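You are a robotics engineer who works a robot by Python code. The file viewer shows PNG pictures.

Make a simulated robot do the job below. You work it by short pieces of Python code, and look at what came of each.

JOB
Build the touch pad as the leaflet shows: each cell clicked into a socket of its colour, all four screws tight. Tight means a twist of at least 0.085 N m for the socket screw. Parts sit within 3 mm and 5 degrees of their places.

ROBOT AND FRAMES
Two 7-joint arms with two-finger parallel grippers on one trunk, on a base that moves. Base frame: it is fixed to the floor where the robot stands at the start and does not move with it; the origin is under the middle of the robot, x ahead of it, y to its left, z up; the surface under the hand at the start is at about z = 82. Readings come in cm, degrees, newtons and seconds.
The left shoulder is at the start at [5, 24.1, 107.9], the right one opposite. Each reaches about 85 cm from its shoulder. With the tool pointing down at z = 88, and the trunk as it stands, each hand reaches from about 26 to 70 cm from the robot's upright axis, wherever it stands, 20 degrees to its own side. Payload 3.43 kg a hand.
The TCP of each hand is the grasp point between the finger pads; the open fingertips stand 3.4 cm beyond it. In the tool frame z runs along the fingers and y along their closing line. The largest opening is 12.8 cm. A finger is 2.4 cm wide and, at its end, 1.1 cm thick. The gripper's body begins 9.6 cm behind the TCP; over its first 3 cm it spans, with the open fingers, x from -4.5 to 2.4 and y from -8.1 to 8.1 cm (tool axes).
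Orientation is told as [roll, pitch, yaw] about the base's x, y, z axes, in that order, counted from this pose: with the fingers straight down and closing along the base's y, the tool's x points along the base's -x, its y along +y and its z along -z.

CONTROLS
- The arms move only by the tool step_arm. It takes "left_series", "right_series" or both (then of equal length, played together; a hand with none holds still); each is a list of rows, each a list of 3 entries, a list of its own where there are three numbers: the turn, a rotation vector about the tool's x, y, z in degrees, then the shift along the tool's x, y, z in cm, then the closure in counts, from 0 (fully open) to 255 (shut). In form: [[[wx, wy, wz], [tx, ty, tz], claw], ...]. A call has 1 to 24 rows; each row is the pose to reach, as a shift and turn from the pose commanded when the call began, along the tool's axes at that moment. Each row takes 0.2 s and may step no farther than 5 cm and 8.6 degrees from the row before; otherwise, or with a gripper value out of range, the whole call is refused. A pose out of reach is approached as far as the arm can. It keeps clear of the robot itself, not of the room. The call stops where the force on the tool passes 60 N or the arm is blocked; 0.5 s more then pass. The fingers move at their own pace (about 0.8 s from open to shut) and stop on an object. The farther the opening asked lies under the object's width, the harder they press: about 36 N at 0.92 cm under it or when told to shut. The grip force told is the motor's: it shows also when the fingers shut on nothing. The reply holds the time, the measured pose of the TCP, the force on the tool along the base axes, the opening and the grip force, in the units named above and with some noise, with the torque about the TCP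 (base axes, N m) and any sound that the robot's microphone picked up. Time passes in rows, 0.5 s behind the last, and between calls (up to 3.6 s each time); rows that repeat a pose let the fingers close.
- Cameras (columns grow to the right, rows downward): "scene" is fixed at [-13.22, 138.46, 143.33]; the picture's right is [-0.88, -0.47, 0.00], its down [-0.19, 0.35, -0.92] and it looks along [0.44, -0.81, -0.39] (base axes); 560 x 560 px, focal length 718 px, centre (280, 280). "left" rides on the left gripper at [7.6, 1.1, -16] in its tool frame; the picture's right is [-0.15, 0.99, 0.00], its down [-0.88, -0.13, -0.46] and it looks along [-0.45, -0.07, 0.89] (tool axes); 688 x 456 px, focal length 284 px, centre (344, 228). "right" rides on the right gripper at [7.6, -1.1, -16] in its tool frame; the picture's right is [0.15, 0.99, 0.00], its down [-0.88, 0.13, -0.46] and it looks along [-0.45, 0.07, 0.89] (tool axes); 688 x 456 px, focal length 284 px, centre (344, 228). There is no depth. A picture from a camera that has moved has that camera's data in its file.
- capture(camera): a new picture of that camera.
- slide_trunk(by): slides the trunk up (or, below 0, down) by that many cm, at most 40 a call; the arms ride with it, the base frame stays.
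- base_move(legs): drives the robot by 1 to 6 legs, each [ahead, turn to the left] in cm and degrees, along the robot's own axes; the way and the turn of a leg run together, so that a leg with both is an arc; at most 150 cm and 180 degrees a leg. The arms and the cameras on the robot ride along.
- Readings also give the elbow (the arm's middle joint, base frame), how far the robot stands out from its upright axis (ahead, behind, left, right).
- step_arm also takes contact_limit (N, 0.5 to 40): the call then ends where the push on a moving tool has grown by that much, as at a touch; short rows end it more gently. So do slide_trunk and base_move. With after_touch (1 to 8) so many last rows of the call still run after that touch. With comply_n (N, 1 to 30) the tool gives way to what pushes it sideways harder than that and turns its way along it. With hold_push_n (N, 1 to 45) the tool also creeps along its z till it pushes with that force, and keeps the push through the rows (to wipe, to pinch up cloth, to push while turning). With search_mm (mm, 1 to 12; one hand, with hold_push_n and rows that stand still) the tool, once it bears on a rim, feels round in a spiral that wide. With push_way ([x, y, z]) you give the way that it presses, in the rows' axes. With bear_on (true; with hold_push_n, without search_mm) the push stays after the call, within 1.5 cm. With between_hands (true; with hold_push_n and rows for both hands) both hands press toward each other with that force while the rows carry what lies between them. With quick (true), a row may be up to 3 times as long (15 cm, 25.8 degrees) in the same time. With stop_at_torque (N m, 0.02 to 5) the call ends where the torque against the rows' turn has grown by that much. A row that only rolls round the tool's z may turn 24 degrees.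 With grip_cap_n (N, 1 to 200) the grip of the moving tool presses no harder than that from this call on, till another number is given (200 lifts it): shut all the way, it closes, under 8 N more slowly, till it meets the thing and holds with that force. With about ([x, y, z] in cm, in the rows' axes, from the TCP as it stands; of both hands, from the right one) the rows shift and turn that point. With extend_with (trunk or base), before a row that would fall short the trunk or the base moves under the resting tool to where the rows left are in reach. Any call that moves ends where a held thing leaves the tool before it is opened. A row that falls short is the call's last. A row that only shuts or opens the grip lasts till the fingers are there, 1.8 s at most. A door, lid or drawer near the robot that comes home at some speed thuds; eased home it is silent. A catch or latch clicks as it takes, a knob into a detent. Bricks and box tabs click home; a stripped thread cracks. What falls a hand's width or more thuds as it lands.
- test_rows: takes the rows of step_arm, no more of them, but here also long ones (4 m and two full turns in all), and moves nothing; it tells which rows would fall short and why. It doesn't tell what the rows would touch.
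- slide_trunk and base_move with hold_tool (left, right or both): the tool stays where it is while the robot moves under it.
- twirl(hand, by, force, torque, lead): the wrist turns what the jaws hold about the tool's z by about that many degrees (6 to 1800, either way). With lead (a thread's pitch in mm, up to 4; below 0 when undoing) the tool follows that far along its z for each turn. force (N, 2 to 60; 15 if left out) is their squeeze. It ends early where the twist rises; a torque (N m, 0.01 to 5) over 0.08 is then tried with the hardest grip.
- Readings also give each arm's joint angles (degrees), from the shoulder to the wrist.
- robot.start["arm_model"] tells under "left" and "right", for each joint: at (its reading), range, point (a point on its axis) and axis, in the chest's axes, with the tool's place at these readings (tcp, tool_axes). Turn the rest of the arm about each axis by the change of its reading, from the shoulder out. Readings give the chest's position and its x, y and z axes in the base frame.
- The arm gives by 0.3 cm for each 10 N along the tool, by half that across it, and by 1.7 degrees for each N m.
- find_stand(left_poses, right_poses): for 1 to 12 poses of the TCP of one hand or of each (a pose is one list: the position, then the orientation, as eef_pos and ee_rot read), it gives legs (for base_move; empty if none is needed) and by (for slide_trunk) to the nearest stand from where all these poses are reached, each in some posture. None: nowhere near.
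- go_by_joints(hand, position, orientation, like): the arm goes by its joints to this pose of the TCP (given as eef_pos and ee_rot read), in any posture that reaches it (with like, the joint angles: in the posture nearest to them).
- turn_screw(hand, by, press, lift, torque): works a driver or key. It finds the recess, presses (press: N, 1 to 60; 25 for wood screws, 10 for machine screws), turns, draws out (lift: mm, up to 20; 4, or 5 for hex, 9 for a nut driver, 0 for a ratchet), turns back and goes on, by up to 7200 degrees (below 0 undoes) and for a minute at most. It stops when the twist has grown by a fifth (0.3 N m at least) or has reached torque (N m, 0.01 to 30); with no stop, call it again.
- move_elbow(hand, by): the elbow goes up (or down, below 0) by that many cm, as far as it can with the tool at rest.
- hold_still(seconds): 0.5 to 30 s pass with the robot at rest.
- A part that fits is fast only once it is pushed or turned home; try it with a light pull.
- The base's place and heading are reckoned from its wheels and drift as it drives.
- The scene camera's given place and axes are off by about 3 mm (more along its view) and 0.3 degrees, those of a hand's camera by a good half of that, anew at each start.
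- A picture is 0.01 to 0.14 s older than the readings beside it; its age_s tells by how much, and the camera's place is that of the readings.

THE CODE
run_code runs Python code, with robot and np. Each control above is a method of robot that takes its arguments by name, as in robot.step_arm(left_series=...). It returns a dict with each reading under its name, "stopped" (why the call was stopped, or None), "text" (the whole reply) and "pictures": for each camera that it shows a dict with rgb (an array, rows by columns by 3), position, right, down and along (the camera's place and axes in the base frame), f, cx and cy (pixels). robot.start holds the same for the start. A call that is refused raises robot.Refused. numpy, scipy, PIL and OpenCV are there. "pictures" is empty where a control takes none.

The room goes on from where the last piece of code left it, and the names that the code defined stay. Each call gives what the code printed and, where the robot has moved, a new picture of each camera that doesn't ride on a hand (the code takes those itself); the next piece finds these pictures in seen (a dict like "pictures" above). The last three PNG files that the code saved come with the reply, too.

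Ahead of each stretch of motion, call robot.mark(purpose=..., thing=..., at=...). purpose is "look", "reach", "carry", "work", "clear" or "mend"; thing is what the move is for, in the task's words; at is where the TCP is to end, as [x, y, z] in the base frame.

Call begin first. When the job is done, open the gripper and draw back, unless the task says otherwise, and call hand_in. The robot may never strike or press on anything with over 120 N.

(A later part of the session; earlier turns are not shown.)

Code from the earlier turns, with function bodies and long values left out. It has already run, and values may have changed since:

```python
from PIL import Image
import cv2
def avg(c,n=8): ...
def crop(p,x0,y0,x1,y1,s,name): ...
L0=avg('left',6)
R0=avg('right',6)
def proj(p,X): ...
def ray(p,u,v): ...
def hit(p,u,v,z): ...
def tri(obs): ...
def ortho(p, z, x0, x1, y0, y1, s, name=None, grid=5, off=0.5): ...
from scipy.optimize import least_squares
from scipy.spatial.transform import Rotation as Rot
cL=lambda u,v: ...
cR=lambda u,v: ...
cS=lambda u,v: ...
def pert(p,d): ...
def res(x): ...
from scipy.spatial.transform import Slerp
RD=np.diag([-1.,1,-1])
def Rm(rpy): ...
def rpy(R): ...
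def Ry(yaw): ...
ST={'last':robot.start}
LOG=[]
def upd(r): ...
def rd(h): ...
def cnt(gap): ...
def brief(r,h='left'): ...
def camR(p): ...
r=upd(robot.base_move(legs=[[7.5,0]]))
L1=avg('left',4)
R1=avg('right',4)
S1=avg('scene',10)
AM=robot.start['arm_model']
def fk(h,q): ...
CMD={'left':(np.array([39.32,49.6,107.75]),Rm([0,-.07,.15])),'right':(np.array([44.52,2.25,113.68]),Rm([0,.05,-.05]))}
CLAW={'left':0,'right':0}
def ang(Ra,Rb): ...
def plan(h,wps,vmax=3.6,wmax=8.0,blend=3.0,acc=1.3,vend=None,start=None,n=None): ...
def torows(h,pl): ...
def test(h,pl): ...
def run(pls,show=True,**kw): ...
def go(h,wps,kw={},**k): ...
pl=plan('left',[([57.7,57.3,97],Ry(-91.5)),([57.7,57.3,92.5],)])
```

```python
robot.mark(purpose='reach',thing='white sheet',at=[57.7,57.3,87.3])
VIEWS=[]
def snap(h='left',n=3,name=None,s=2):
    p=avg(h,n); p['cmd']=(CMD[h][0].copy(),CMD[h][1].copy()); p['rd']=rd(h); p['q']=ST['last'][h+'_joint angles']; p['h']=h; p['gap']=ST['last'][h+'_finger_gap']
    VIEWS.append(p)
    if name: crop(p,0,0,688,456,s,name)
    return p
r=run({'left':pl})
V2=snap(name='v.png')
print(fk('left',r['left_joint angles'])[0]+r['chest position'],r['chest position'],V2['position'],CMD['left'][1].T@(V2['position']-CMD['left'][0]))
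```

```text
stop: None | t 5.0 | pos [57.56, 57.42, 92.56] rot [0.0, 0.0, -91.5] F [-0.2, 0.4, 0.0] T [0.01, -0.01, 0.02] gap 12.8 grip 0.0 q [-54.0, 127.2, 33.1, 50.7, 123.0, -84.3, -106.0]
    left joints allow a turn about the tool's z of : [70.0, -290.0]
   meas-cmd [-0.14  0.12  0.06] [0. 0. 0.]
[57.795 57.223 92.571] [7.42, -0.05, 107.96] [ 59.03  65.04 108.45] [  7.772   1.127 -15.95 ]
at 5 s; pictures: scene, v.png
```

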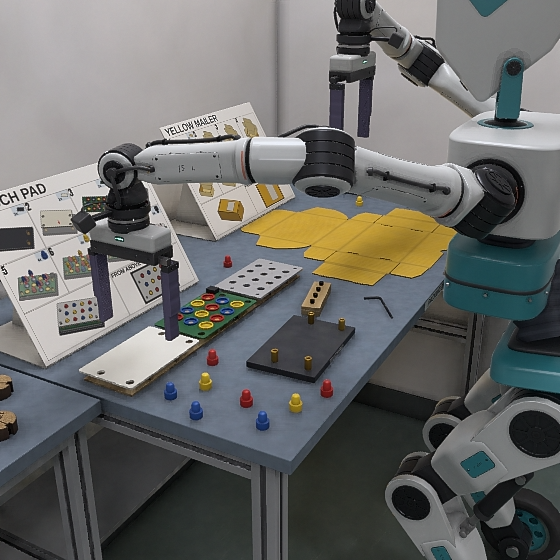

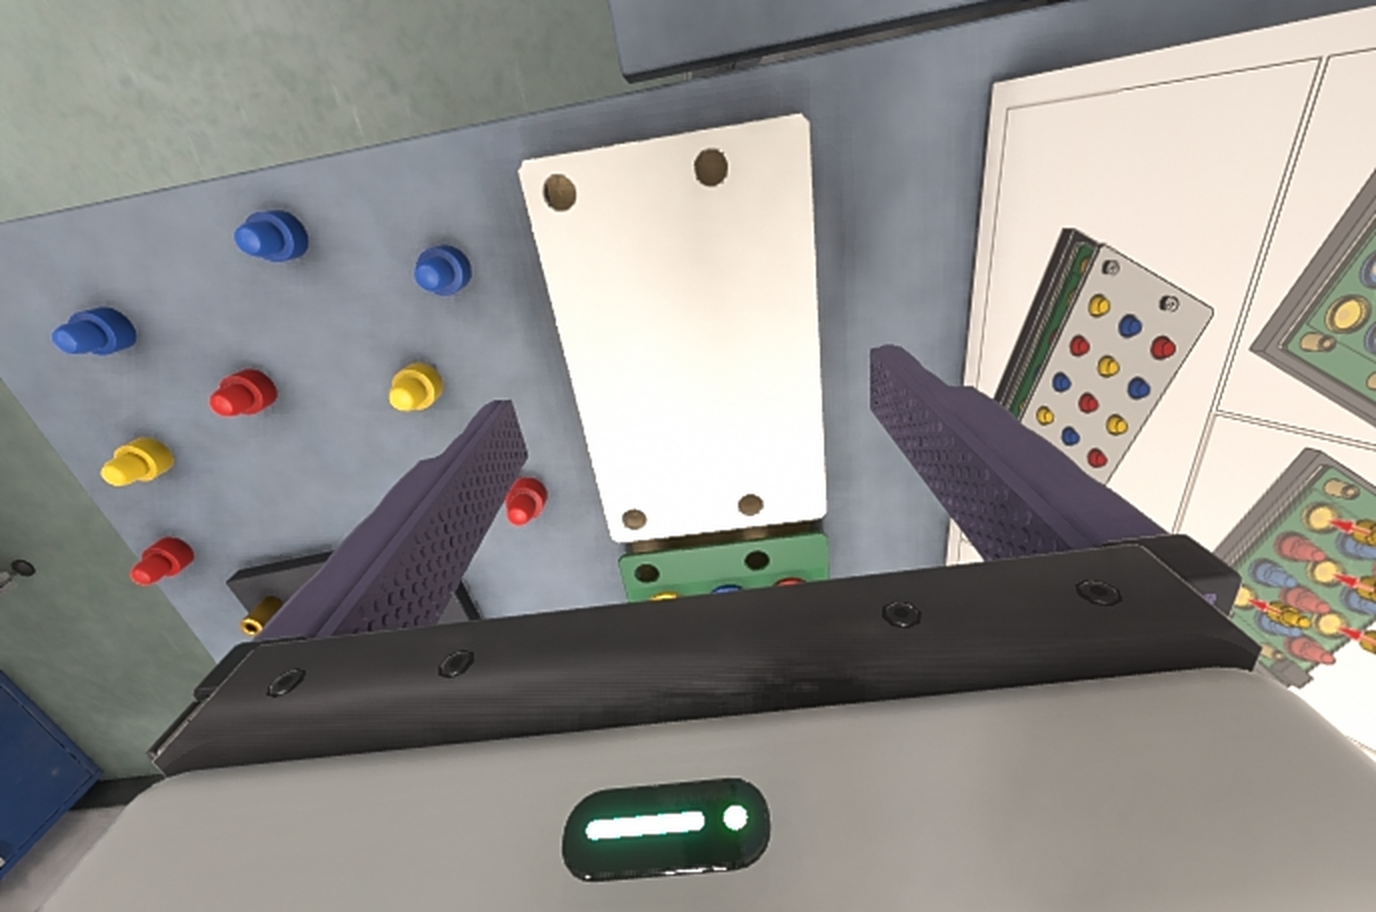

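```python
def orth(M):
    U,_,Vt=np.linalg.svd(M); return U@Vt
MOUNT={'left':(np.array([7.6,1.12,-16.03]),orth(np.array([[-0.1485,0.989,0],[-0.8805,-0.132,-0.455],[-0.45,-0.0675,0.8905]]).T)),
       'right':(np.array([7.6,-1.12,-16.03]),orth(np.array([[0.1485,0.989,0],[-0.8805,0.132,-0.455],[-0.45,0.0675,0.8905]]).T))}
def mkcam(p,pose=None,mount=None):
    t,R=pose if pose is not None else p['cmd']; tm,Rmn=mount if mount is not None else MOUNT[p['h']]
    q=dict(p); q['position']=t+R@tm; C=R@Rmn; q['right'],q['down'],q['along']=C[:,0],C[:,1],C[:,2]; return q
def toolcam(p,mount=None): return mkcam(p,(np.zeros(3),np.eye(3)),mount)
def zoom(p,boxes,s,name,pts=None,gain=1,gamma=1):
    tiles=[]
    for (x0,y0,x1,y1) in boxes:
        im=p['rgb'][y0:y1,x0:x1]; im=255*np.clip(im*gain/255,0,1)**gamma
        im=np.array(Image.fromarray(im.astype(np.uint8)).resize(((x1-x0)*s,(y1-y0)*s),Image.BICUBIC))
        if pts is not None:
            for u,v in np.reshape(pts,(-1,2)):
                cv2.circle(im,(int(round((u-x0)*s-.5)),int(round((v-y0)*s-.5))),2,(0,255,0),-1)
        tiles.append(im)
    H=max(t.shape[0] for t in tiles)
    Image.fromarray(np.hstack([np.pad(t,((0,H-t.shape[0]),(0,4),(0,0))) for t in tiles])).save(name)
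tc=toolcam(V2)
pts=proj(tc,[[sx*1.2,sy*y,z] for sx in(-1,1) for sy in(-1,1) for y in (6.4,7.5) for z in(3.4,)]+[[sx*1.2,sy*6.4,z] for sx in(-1,1) for sy in(-1,1) for z in(2.4,1.4,0.4,-.6,-1.6,-2.6)])
print(pts[:8])
zoom(V2,[(200,190,275,270),(425,160,500,240)],10,'f.png',pts,gamma=.6)
ortho(mkcam(V2),84.25,48,68,44,70,50,'o.png',1);
```

```text
[[264.05  226.715]
 [250.183 228.608]
 [432.647 203.696]
 [447.789 201.628]
 [254.99  197.647]
 [240.435 199.743]
 [432.377 172.106]
 [448.346 169.807]]
at 5 s; pictures: f.png, o.png
```

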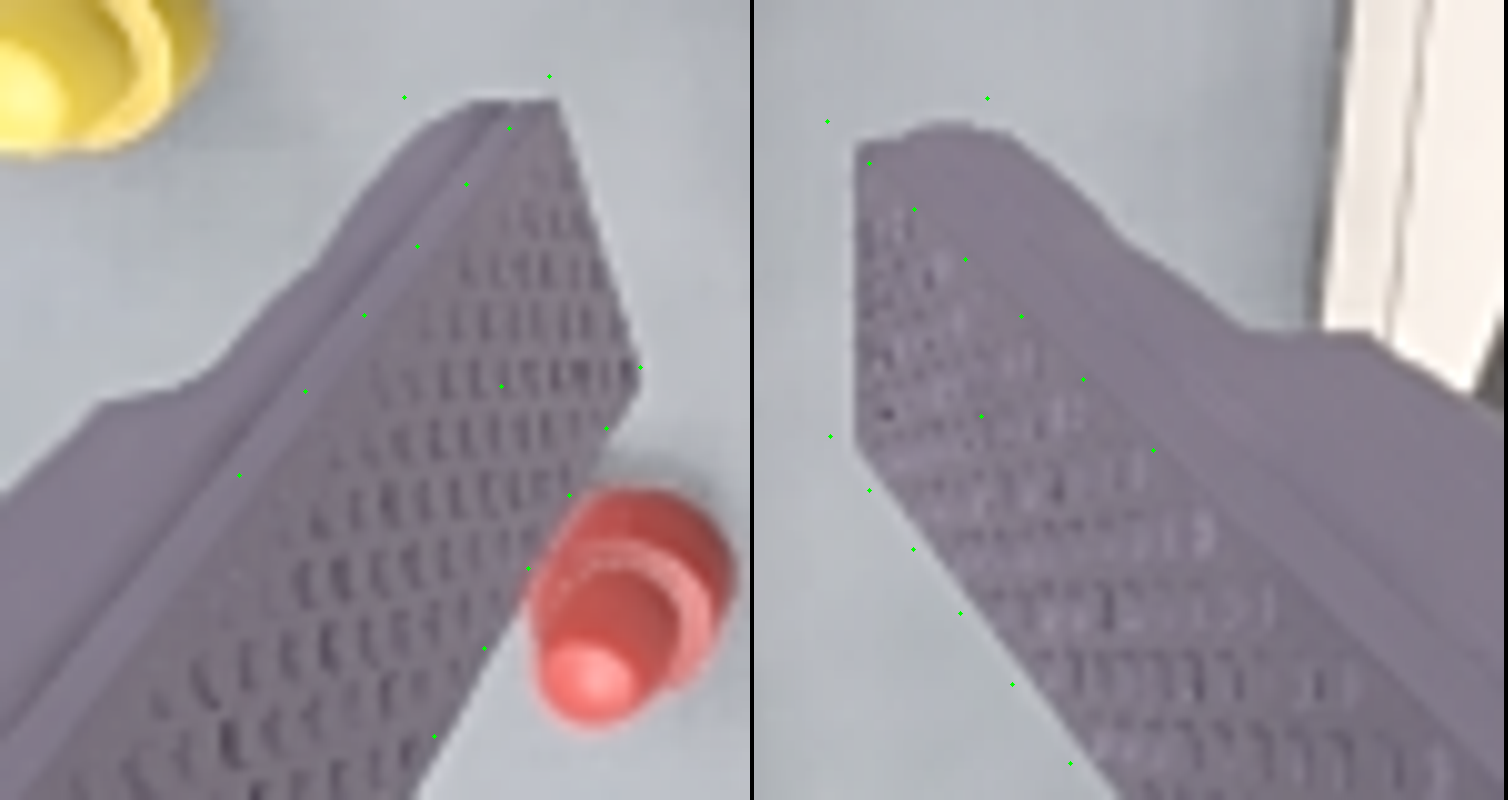

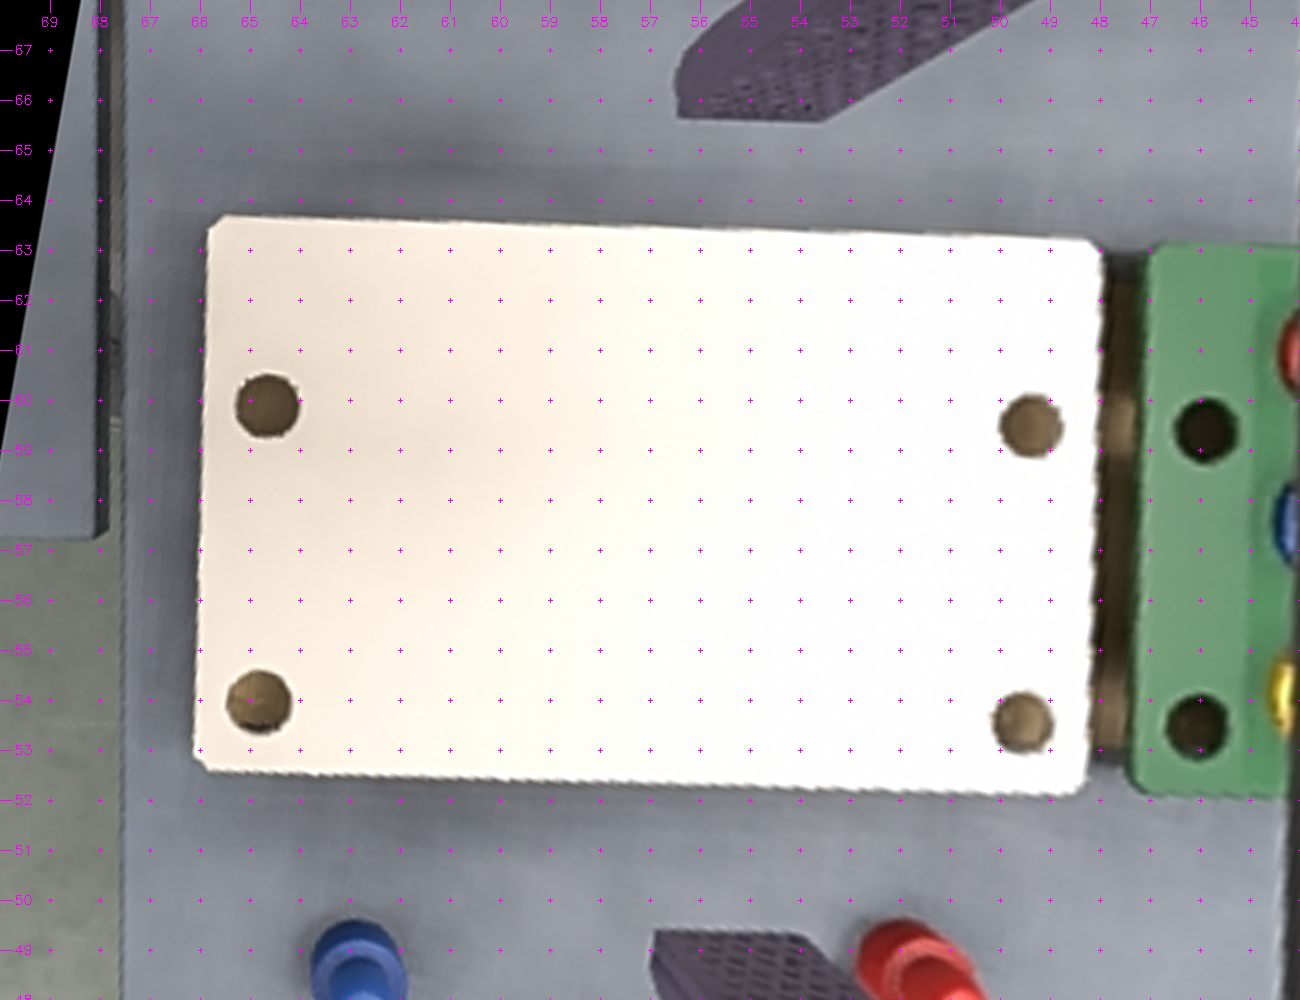

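```python
def shut(h,cap,claw=255,show=True):
    p,R=CMD[h]
    return run({h:[(p,R,claw)]},grip_cap_n=cap,show=show)
r=go('left',[([57.78,57.15,87.15],Ry(-91.55))],vmax=2.5)
V3=snap()
r=shut('left',15)
V4=snap(name='v.png')
```

```text
stop: None | t 6.1 | pos [57.76, 57.35, 87.25] rot [0.0, 0.0, -91.5] F [0.5, -0.1, -0.4] T [-0.06, -0.01, -0.01] gap 12.8 grip 0.0 q [-59.6, 125.7, 33.5, 52.9, 123.0, -77.8, -105.3]
    left joints allow a turn about the tool's z of : [70.0, -290.0]
   meas-cmd [-0.02  0.2   0.1 ] [0.   0.   0.05]
stop: None | t 7.5 | pos [57.68, 57.4, 87.25] rot [0.0, 0.0, -91.5] F [-0.5, -0.5, -0.3] T [0.04, -0.02, 0.01] gap 11.17 grip 13.2 q [-59.4, 125.7, 33.5, 52.9, 123.0, -77.9, -105.3]
    left_mean force : [-0.15, 0.06, -0.08]
    right_mean force : [0.24, -0.12, -0.06]
    left joints allow a turn about the tool's z of : [70.0, -290.0]
   meas-cmd [-0.1   0.25  0.1 ] [0.   0.   0.05]
at 8 s; pictures: scene, v.png
```

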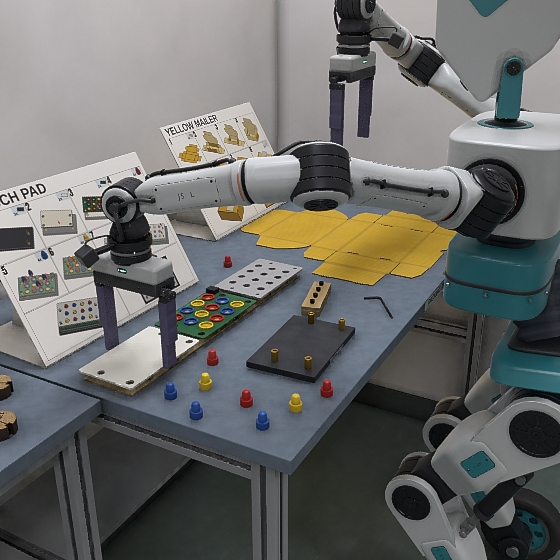

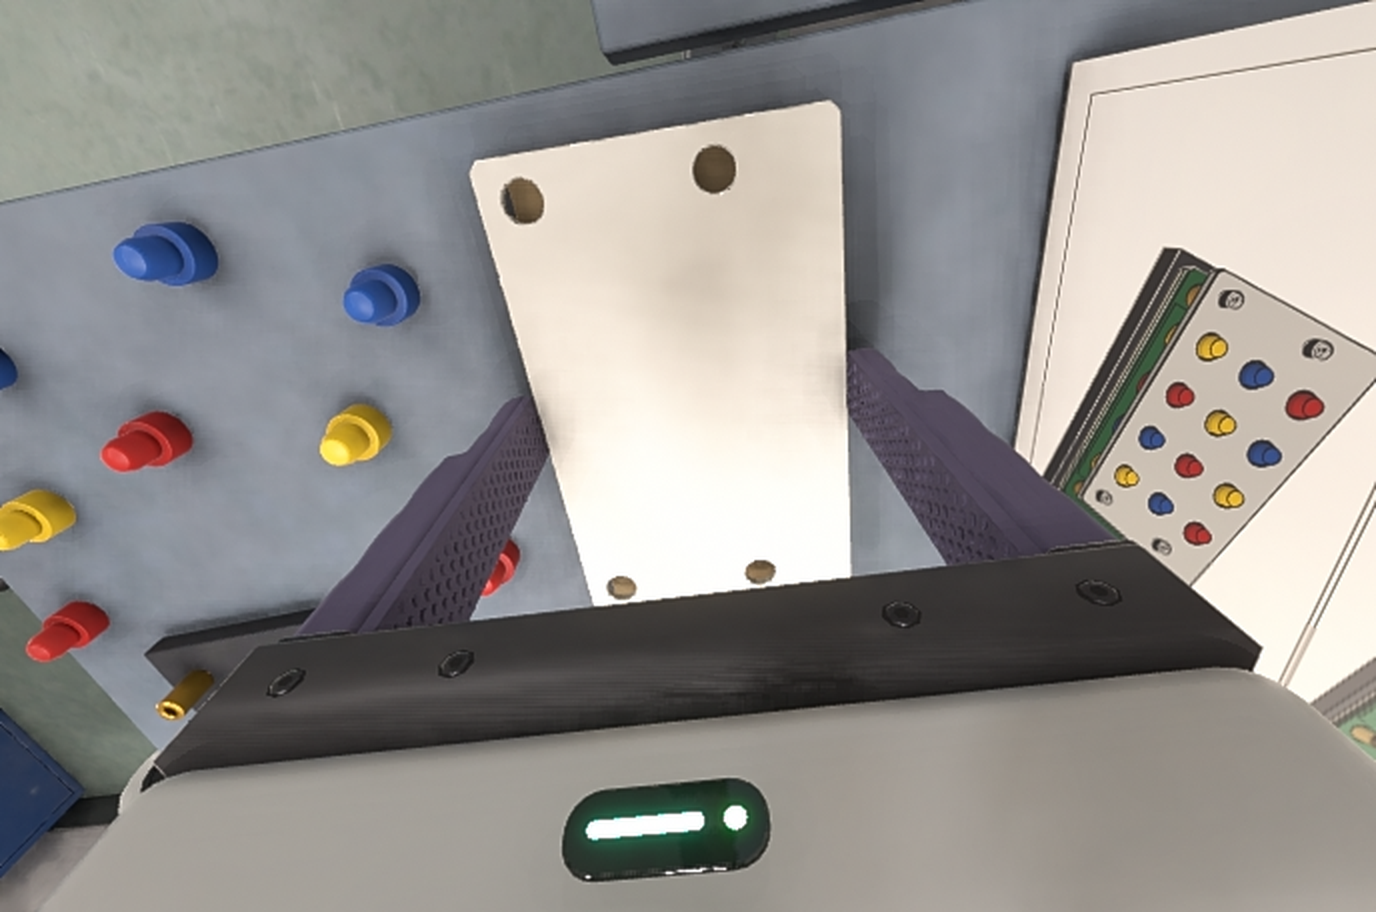

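```python
from scipy.ndimage import map_coordinates, gaussian_filter1d
def samp(p,X,ch=None):
    uv=proj(p,X)-.5; im=p['rgb']
    out=np.stack([map_coordinates(im[...,k],[uv[...,1],uv[...,0]],order=1,mode='nearest') for k in range(3)],-1)
    return out
def circ(p,c,r0,sign=0,w=.25,wt=(1/3,1/3,1/3),angs=None,fixr=False,it=3,e1=(1,0,0),e2=(0,1,0)):
    """fit a circle lying in plane through c; sign +1: brighter outside"""
    c=np.array(c,float); r=r0; th=np.radians(np.arange(0,360,6) if angs is None else np.array(angs)); e1=np.array(e1,float);e2=np.array(e2,float)
    D=np.cos(th)[:,None]*e1+np.sin(th)[:,None]*e2
    for k in range(it):
        rs=np.linspace(r-w,r+w,61)
        S=samp(p,c+rs[None,:,None]*D[:,None,:])
        G=gaussian_filter1d(S,3,axis=1,order=1,mode='nearest')
        g=np.linalg.norm(G,axis=2) if sign==0 else sign*(G@np.array(wt))
        j=np.argmax(g,1); re=[]
        for i in range(len(th)):
            a=max(0,j[i]-7);b=min(61,j[i]+8); ww=np.clip(g[i,a:b]-.5*g[i,j[i]],0,None)+1e-9; re.append((ww*rs[a:b]).sum()/ww.sum())
        re=np.array(re); xy=re[:,None]*np.stack([np.cos(th),np.sin(th)],1)
        f=lambda x:np.hypot(xy[:,0]-x[0],xy[:,1]-x[1])-(r0 if fixr else x[2])
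        s=least_squares(f,[0,0,r],loss='cauchy',f_scale=.015)
        c=c+s.x[0]*e1+s.x[1]*e2; r=r0 if fixr else s.x[2]; w=max(w*.7,.13)
    return c,r,np.median(np.abs(s.fun))
for nm,V in(('V2',V2),('V3',V3),('V4',V4)):
    c=mkcam(V); hs=[]
    for g in [(53.95,64.8),(59.9,64.65),(53.55,49.55),(59.5,49.4)]:
        o=circ(c,[*g,84.25],.63,1,.35); hs.append(o[0]); print(nm,o[0],round(o[1],3),round(o[2],3))
    hs=np.array(hs); print('  spacing',np.linalg.norm(hs[0]-hs[2]),np.linalg.norm(hs[1]-hs[3]),np.linalg.norm(hs[0]-hs[1]),np.linalg.norm(hs[2]-hs[3]))
L1['h']='left';L1['cmd']=(np.array([39.32,49.6,107.75]),Rm([0,-.07,.15]))
c=mkcam(L1)
ortho(c,85.55,28,45,28,52,50,'o.png',1);
```

```text
V2 [53.944 64.812 84.25 ] 0.649 0.011
V2 [59.872 64.651 84.25 ] 0.643 0.009
V2 [53.524 49.54  84.25 ] 0.624 0.011
V2 [59.466 49.371 84.25 ] 0.635 0.014
  spacing 15.277580327295983 15.284637725295068 5.930309527681958 5.94419617383404
V3 [53.932 64.666 84.25 ] 0.659 0.012
V3 [59.859 64.496 84.25 ] 0.648 0.007
V3 [53.511 49.413 84.25 ] 0.629 0.013
V3 [59.45  49.234 84.25 ] 0.627 0.01
  spacing 15.258767868758476 15.267168159838517 5.929786368185981 5.941780538415413
V4 [53.979 64.641 84.25 ] 0.647 0.012
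V4 [59.858 64.473 84.25 ] 0.642 0.009
V4 [53.531 49.476 84.25 ] 0.638 0.015
V4 [59.436 49.297 84.25 ] 0.635 0.014
  spacing 15.17206671950338 15.181924844344582 5.882114845035394 5.90757859372894
at 8 s; pictures: o.png
```

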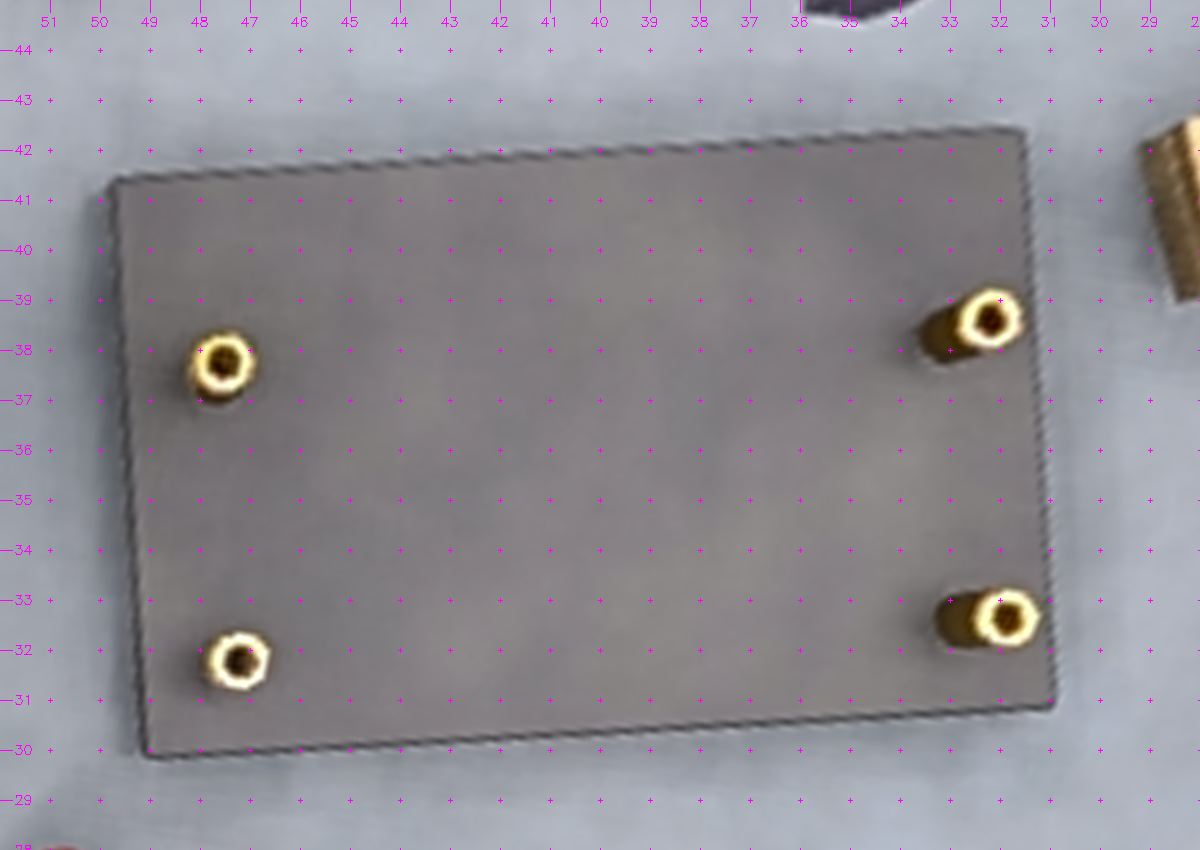

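```python
zoom(V4,[(225,185,295,255),(405,160,475,230)],10,'f.png',gamma=.7)
S=avg('scene',6); crop(S,85,310,205,390,10,'s.png')
ortho(mkcam(V4),84.25,50,66,50,62,70,'o.png',1);
```

```text
at 8 s; pictures: f.png, s.png, o.png
```

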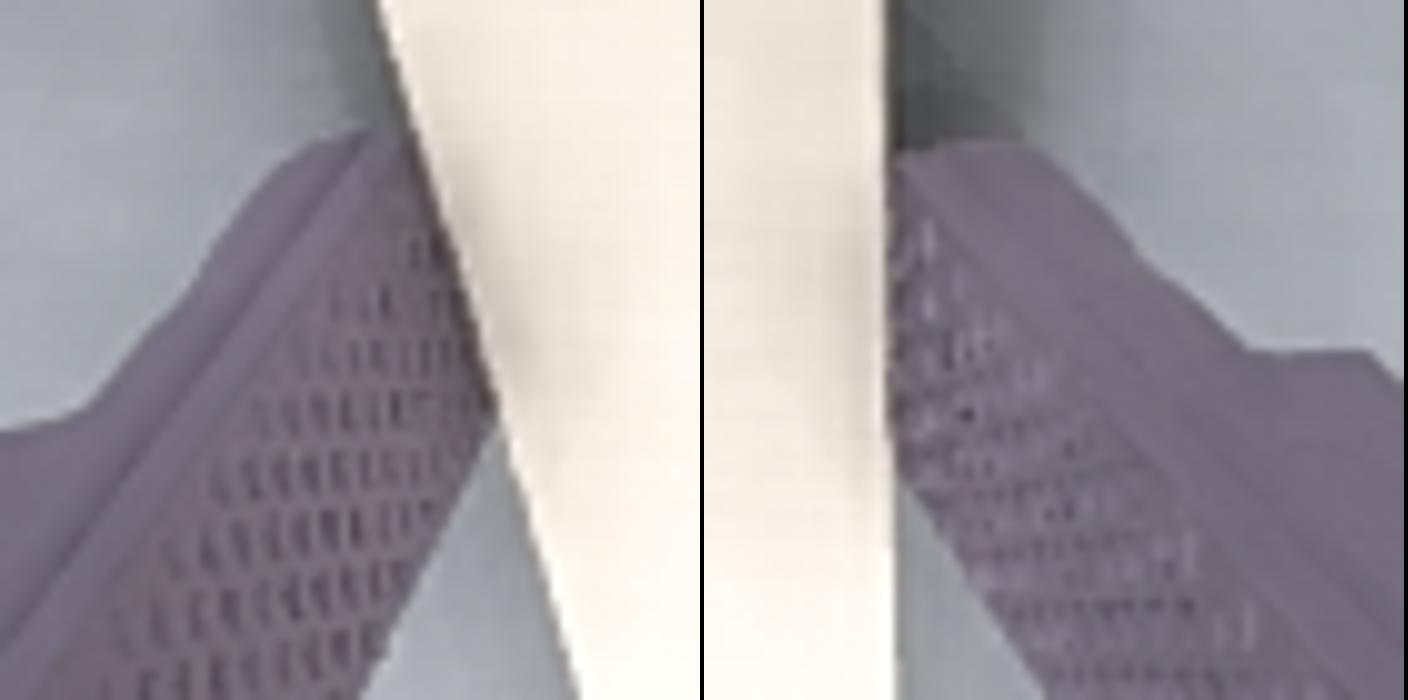

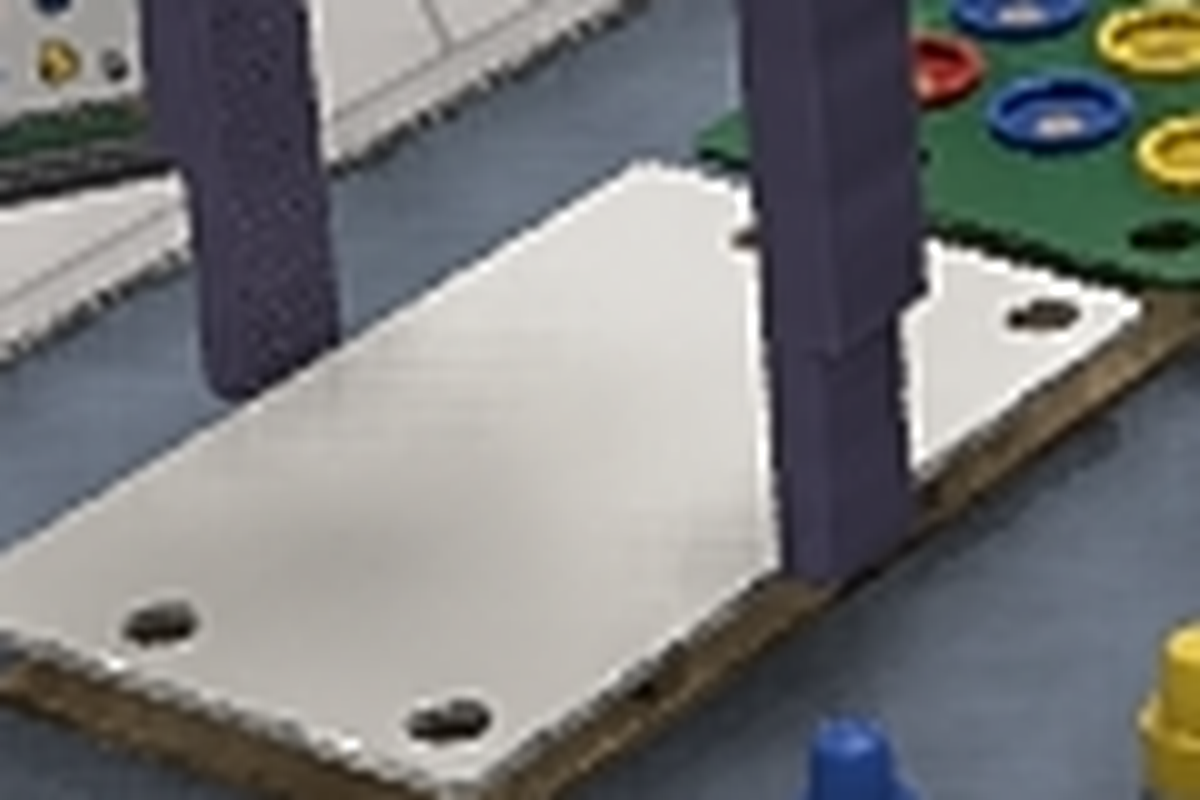

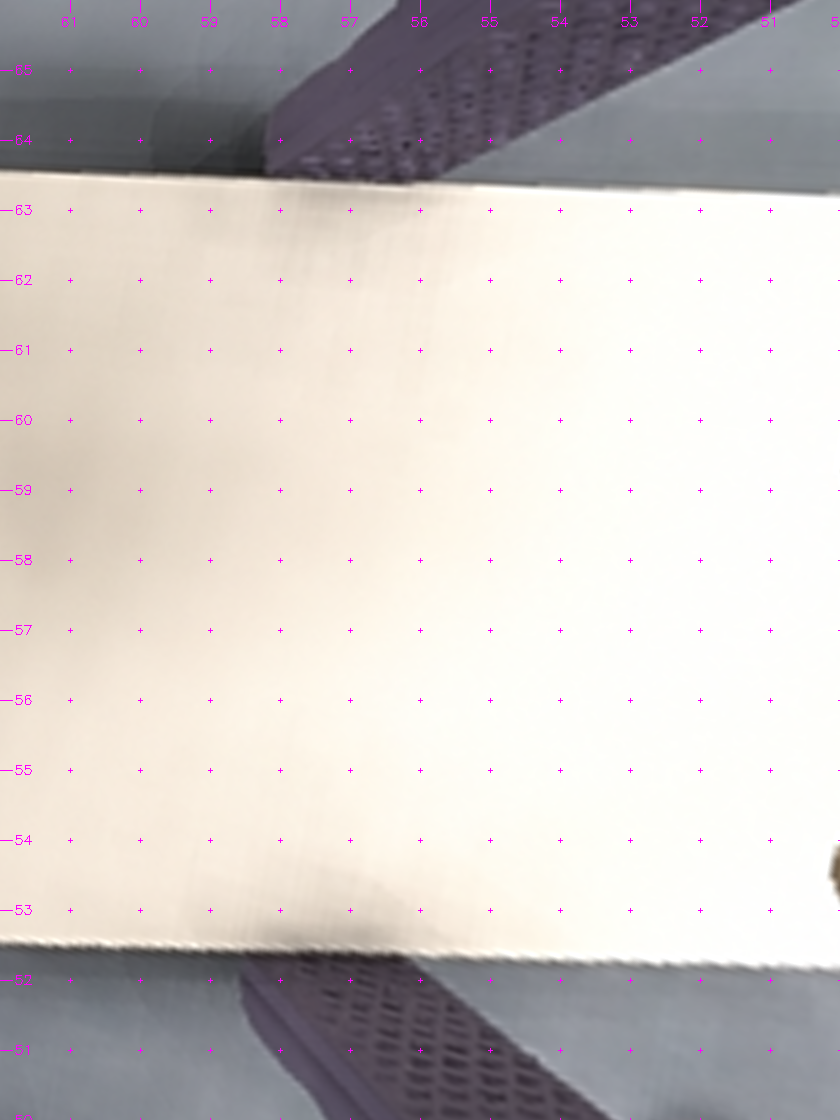

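```python
robot.mark(purpose='carry',thing='white sheet',at=[36.3,39.8,87.0])
def holes_tool(V,zs,guess,r0=.63,sign=1,w=.35):
    c=toolcam(V); out=[]
    for g in guess:
        o=circ(c,[g[0],g[1],zs],r0,sign,w); out.append(o[0])
    return np.array(out)
G=[(7.55,-4.2),(7.55,1.75),(-7.7,-4.2),(-7.7,1.75)]
G=[(V4['cmd'][1].T@(np.array([*g,84.25])-V4['cmd'][0]))[:2] for g in [(53.979,64.641),(59.858,64.473),(53.53,49.476),(59.436,49.297)]]
h4=holes_tool(V4,2.9,G);print(h4)
r=go('left',[([57.78,57.15,89.2],)],vmax=2)
V5=snap(); h5=holes_tool(V5,2.9,G);print(h5-h4)
```

```text
[[ 7.385 -4.005  2.9  ]
 [ 7.377  1.88   2.9  ]
 [-7.789 -4.037  2.9  ]
 [-7.806  1.872  2.9  ]]
stop: None | t 8.6 | pos [57.67, 57.27, 89.32] rot [0.0, 0.0, -91.5] F [0.3, -0.1, -1.0] T [0.02, -0.02, -0.01] gap 11.16 grip 12.7 q [-57.1, 126.0, 33.5, 52.8, 122.6, -80.2, -105.1]
    left joints allow a turn about the tool's z of : [70.0, -290.0]
   meas-cmd [-0.11  0.12  0.12] [0.   0.   0.05]
[[-0.004 -0.002  0.   ]
 [ 0.002 -0.001  0.   ]
 [-0.001 -0.002  0.   ]
 [ 0.005 -0.003  0.   ]]
at 9 s; pictures: scene
```

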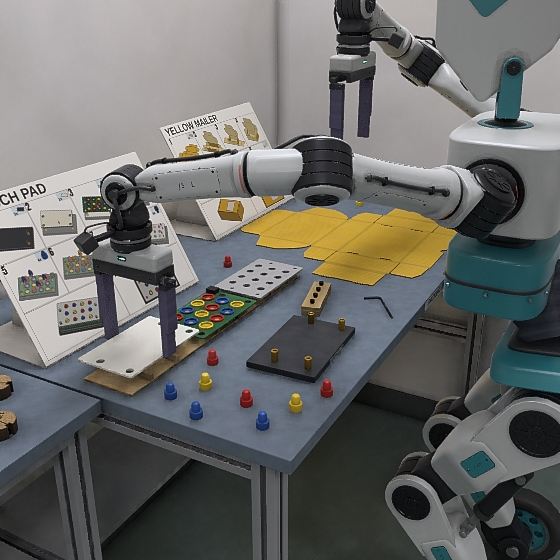

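```python
c=mkcam(L1); PT=[]
for g in [(31.8,47.2),(37.75,47.55),(32.65,31.87),(38.6,32.17)]:
    o=circ(c,[*g,85.55],.27,1,.2,wt=(.5,.5,0)); PT.append(o[0]); print(o)
PT=np.array(PT)
PAT=np.array([[-4.2,7.7],[1.8,7.7],[-4.2,-7.7],[1.8,-7.7]])   # NL FL NR FR in plate frame
def fit2(A,B):
    a=A-A.mean(0);b=B-B.mean(0); th=np.arctan2((a[:,0]*b[:,1]-a[:,1]*b[:,0]).sum(),(a*b).sum()); s=np.linalg.norm(b)/np.linalg.norm(a)
    R=np.array([[np.cos(th),-np.sin(th)],[np.sin(th),np.cos(th)]]); return B.mean(0)-R@A.mean(0),np.degrees(th),s,np.abs(b-s*a@R.T).max()
print(fit2(PAT,PT[:,:2]))
tm=MOUNT['left'][0]
k=15.4/15.18; HT=tm+(h5-tm)*k; print(HT)
def align(HT,PT,yaw0):
    W=(Ry(yaw0)@HT.T).T
    t,th,s,e=fit2(W[:,:2],PT[:,:2]); return t,yaw0+th,s,e
t,yw,s,e=align(HT,PT,-90); print(t,yw,s,e)
zt=85.55+.15+.7+HT[0,2]
pl=plan('left',[([57.78,57.15,91.5],),([*t,91.5],Ry(yw)),([*t,zt],)],blend=2)
print(len(pl),test('left',pl))
r=run({'left':pl})
V6=snap(name='v.png')
```

```text
(array([31.766, 47.179, 85.55 ]), np.float64(0.3264788076655295), np.float64(0.009381122577174938))
(array([37.76 , 47.515, 85.55 ]), np.float64(0.3252861766106626), np.float64(0.00999395205194159))
(array([32.625, 31.834, 85.55 ]), np.float64(0.311439494731247), np.float64(0.020605028838885514))
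(array([38.578, 32.17 , 85.55 ]), np.float64(0.3039348755067615), np.float64(0.018437826639633614))
(array([36.38, 39.74]), np.float64(3.1407396691622185), np.float64(0.9978321296100782), np.float64(0.013890739221304571))
[[ 7.379 -4.082  3.174]
 [ 7.375  1.89   3.174]
 [-8.012 -4.114  3.174]
 [-8.024  1.881  3.174]]
[36.269 40.057] -86.78352343880596 0.9984738011144513 0.022290256290994126
12 every row is in reach
stop: None | t 11.4 | pos [36.25, 40.16, 89.41] rot [-0.2, -0.2, -86.8] F [-1.0, -0.3, -1.2] T [-0.01, -0.02, 0.01] gap 11.16 grip 13.3 q [-14.0, 77.1, 32.9, 130.1, 92.3, -112.1, -51.5]
    left joints allow a turn about the tool's z of : [120.0, -220.0]
   meas-cmd [-0.019  0.103 -0.164] [-0.211  0.188 -0.017]
at 11 s; pictures: scene, v.png
```

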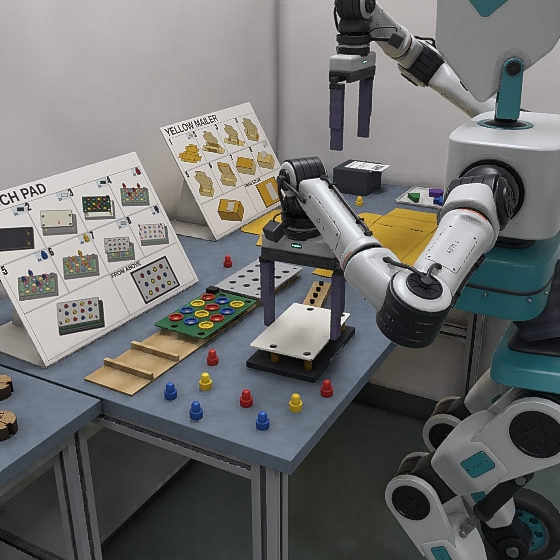

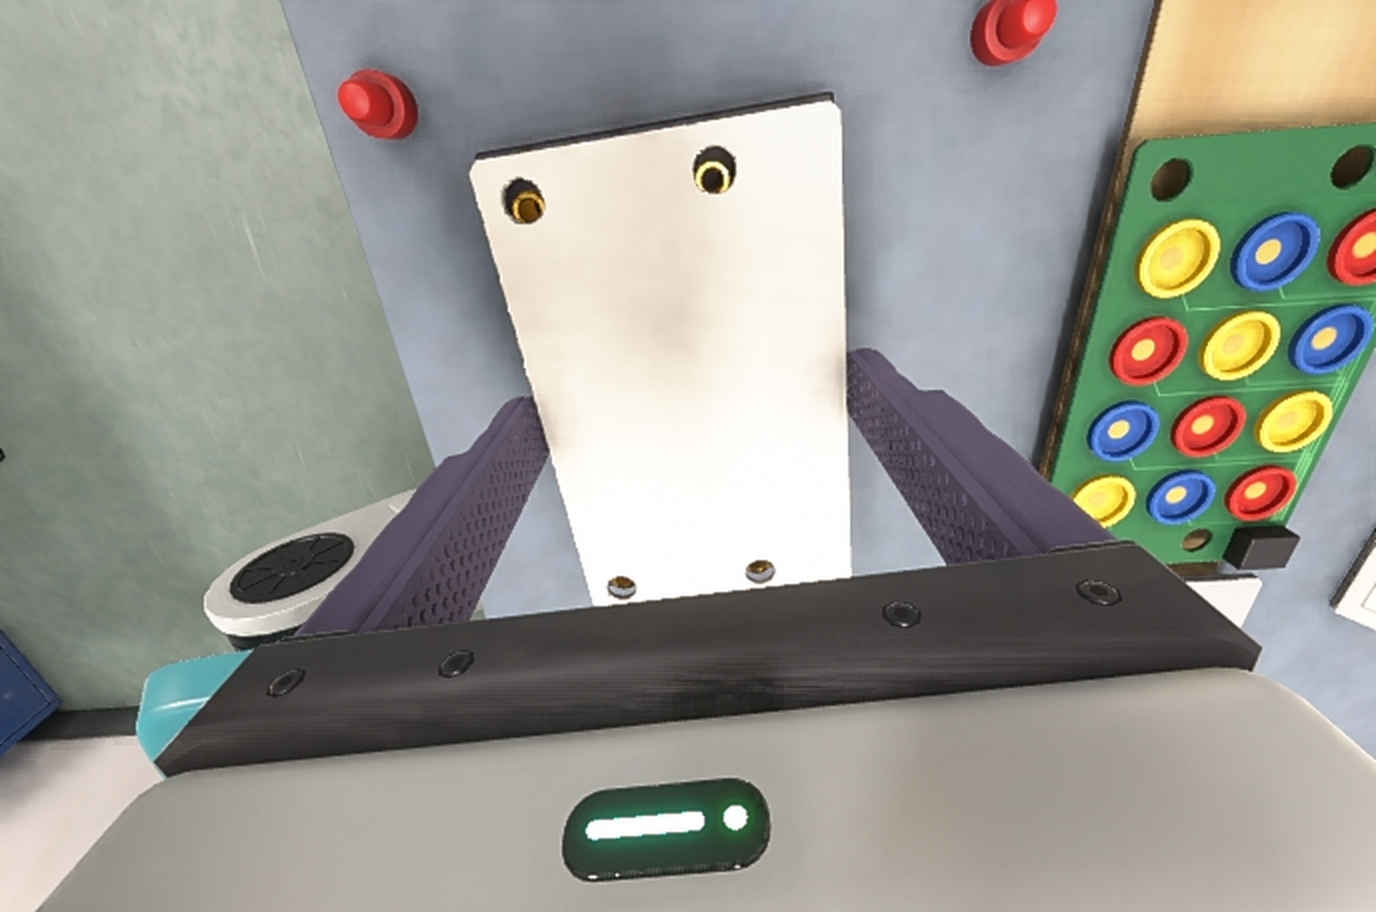

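```python
print(r['left_elbow'],r['chest position'],r['chest axes'],r['trunk travel left (down, up)'])
tc=toolcam(V6)
zp=89.45-85.55
def ortho_t(V,z,x0,x1,y0,y1,s,name=None,grid=1):
    # tool-frame ortho, shown with tool x up, tool y to the right
    c=toolcam(V); Fm=np.diag([1.,-1,-1]); q=dict(c)
    for k in('position','right','down','along'): q[k]=Fm@c[k]
    return ortho(q,-z,x0,x1,-y1,-y0,s,name,grid)
ortho_t(V6,zp,5.5,10.5,-6.5,6.5,110,'o.png')
for g in HT[:2]:
    o=circ(tc,[g[0]-.25,g[1],zp],.33,1,.18,wt=(.5,.5,0)); print(o,o[0]-g)
    o=circ(tc,[g[0]-.25,g[1],zp],.52,-1,.15,wt=(.5,.5,0),angs=np.arange(-80,81,5)); print(o,o[0]-g)
```

```text
[12.52, 54.56, 101.58] [7.41, -0.01, 107.91] [[1.0, 0.0017, 0.0], [-0.0017, 1.0, -0.0001], [0.0, 0.0001, 1.0]] [-25.0, 15.1]
(array([ 7.091, -4.129,  3.9  ]), np.float64(0.3761048805561286), np.float64(0.007439117538283357)) [-0.288 -0.047  0.726]
(array([ 7.102, -4.131,  3.9  ]), np.float64(0.5015461796209686), np.float64(0.0076002231910319296)) [-0.277 -0.049  0.726]
(array([7.076, 1.83 , 3.9  ]), np.float64(0.36714146131872405), np.float64(0.008460707777102339)) [-0.299 -0.06   0.726]
(array([7.083, 1.82 , 3.9  ]), np.float64(0.5311582989115722), np.float64(0.007416927681876961)) [-0.292 -0.069  0.726]
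at 11 s; pictures: o.png
```

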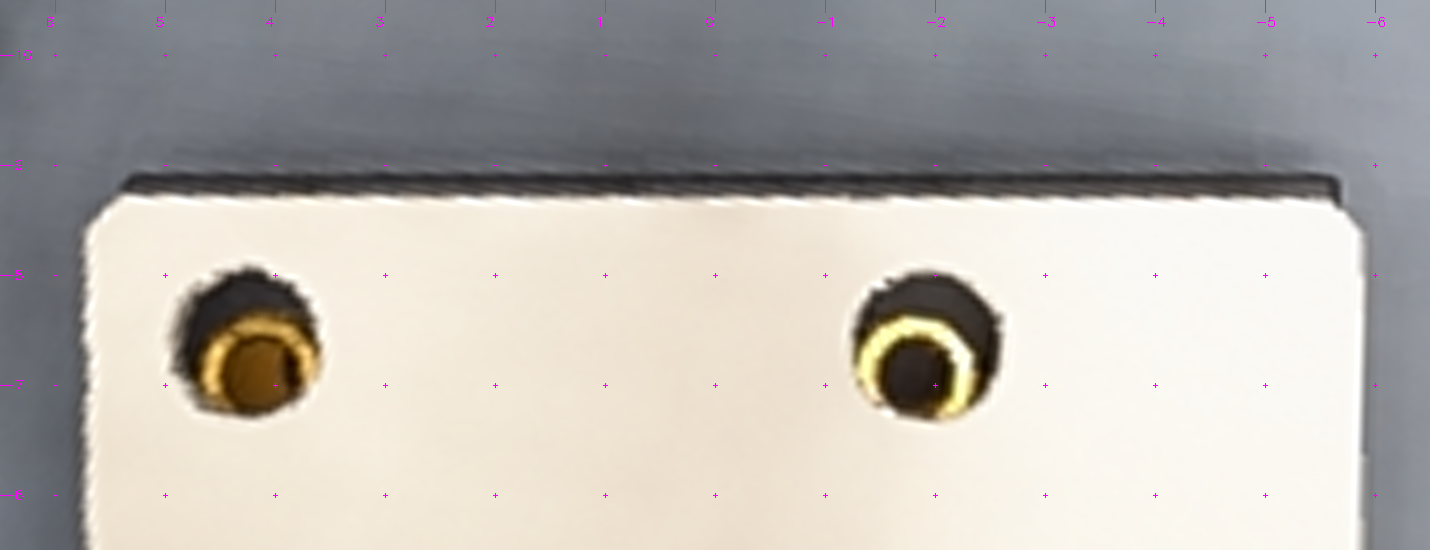

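```python
p0,R0_=CMD['left']; p1=p0+R0_@np.array([-.29,-.055,0]); print(p1)
def down(h,p1,R,z1,step=.4,claw=None,lead=2):
    p0=CMD[h][0]; claw=CLAW[h] if claw is None else claw
    pl=[(p0+(p1-p0)*(i+1)/lead,R,claw) for i in range(lead)]
    n=max(1,int(np.ceil(abs(p1[2]-z1)/step)))
    pl+=[(np.array([p1[0],p1[1],p1[2]+(z1-p1[2])*(i+1)/n]),R,claw) for i in range(n)]
    return pl
r=run({'left':down('left',p1-[0,0,.15],R0_,87.05)},contact_limit=3)
V7=snap(name='v.png')
```

```text
[36.23  39.764 89.574]
stop: None | t 13.4 | pos [36.14, 39.73, 87.15] rot [-0.2, -0.2, -86.8] F [0.5, -0.3, -1.6] T [0.0, -0.03, 0.05] gap 11.16 grip 12.9 q [-21.5, 76.5, 34.6, 131.4, 88.8, -107.7, -52.1]
    left joints allow a turn about the tool's z of : [120.0, -220.0]
   meas-cmd [-0.09  -0.034  0.1  ] [-0.211  0.188 -0.017]
at 13 s; pictures: scene, v.png
```

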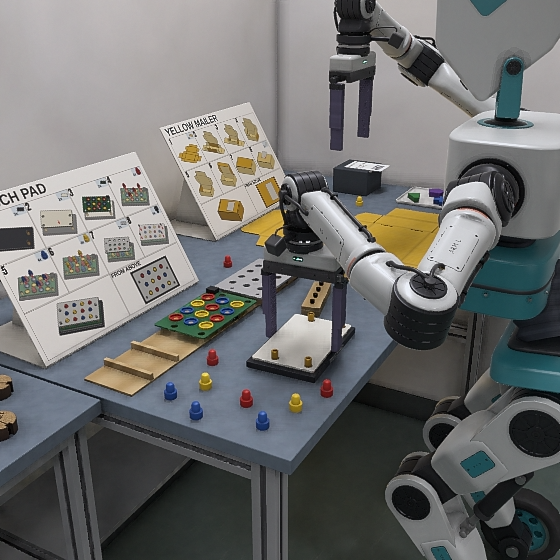

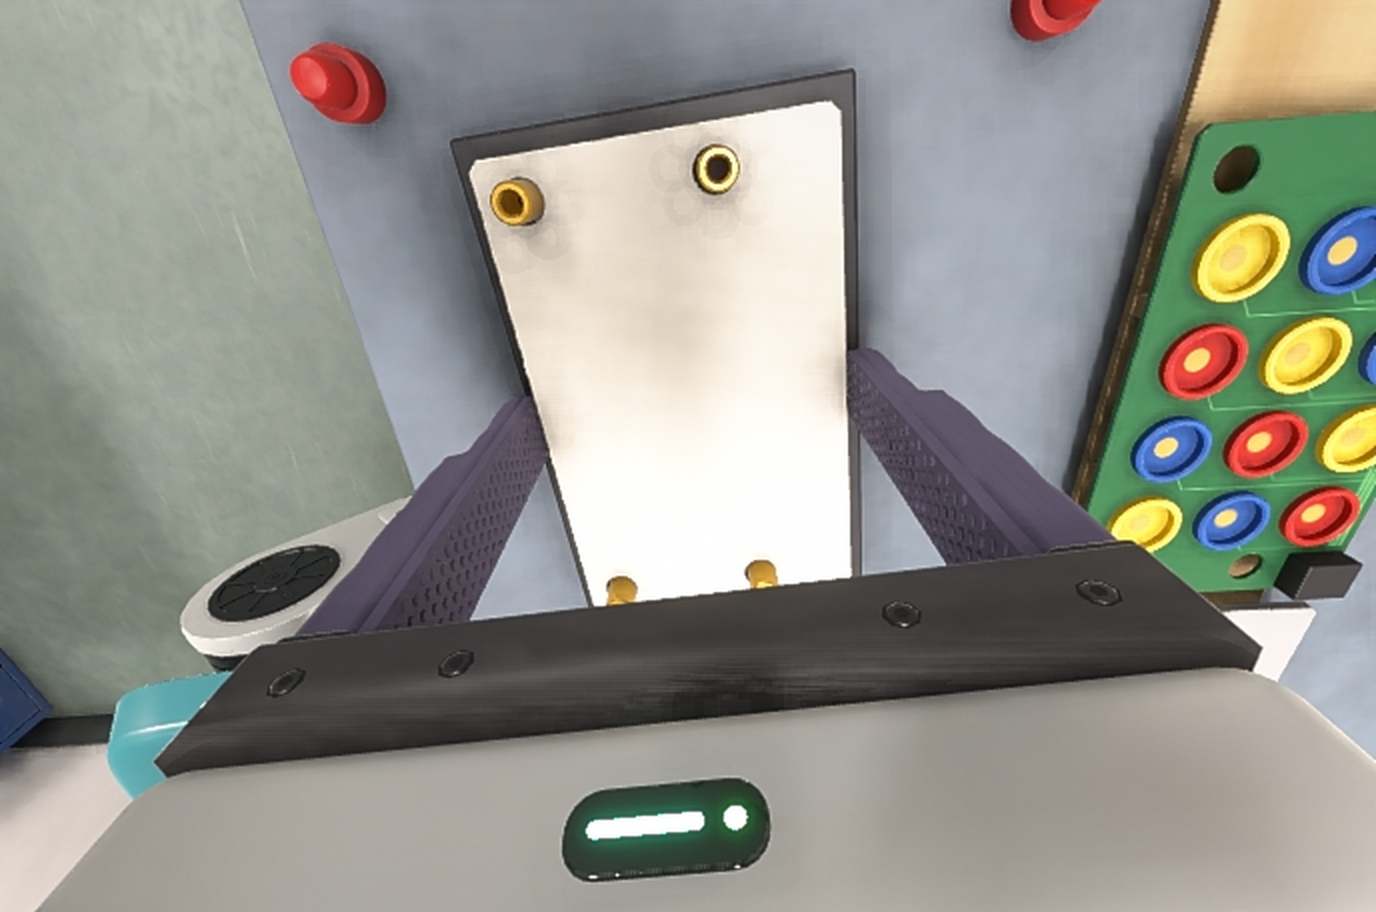

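```python
tc=toolcam(V7); ps=[]
for g in HT[:2]:
    o=circ(tc,[g[0],g[1],1.6],.35,1,.18,wt=(.5,.5,0)); print(o); ps.append(o[0])
print(np.linalg.norm(ps[0]-ps[1]), 'post top tool z',-16.03+17.63*6/np.linalg.norm(ps[0]-ps[1]))
p0,R0_=CMD['left']
r=run({'left':down('left',p0,R0_,86.8,step=.13,lead=1)[1:]},contact_limit=3)
if not r['stopped']:
    robot.mark(purpose='clear',thing='white sheet',at=[36.2,39.8,91.5])
    r=run({'left':[(CMD['left'][0],R0_,0)]})
    V8=snap()
    robot.mark(purpose='reach',thing='green board',at=[57.5,38.4,87.0])
    r=go('left',[(CMD['left'][0]+[0,0,5.5],),([57.4,38.4,93.5],Ry(-91.5)),([57.4,38.4,91],)],blend=2.5)
    V9=snap(name='v.png')
```

```text
(array([ 7.399, -4.018,  1.6  ]), np.float64(0.37952139244277744), np.float64(0.006937937623525847))
(array([7.398, 1.951, 1.6  ]), np.float64(0.36982434980559586), np.float64(0.007596941184707079))
5.96903519732889 post top tool z 1.6914569026726376
stop: stopped in row 2 (left hand): the force on the tool changed by as much as was asked; the commanded pose now lies on the row's line, as far along as the tool got | t 14.4 | pos [36.19, 39.97, 86.98] rot [-0.2, -0.1, -86.8] F [-0.4, -0.5, 0.2] T [0.0, -0.04, 0.03] gap 11.16 grip 13.1 q [-21.6, 76.3, 34.4, 131.4, 88.5, -107.5, -52.2]
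    left joints allow a turn about the tool's z of : [120.0, -220.0]
    stopped in row 2 (left hand) : the force on the tool changed by as much as was asked; the commanded pose now lies on the row's line, as far along as the tool got
   meas-cmd [-0.04   0.206  0.18 ] [-0.111  0.194 -0.017]
at 14 s; pictures: scene
```

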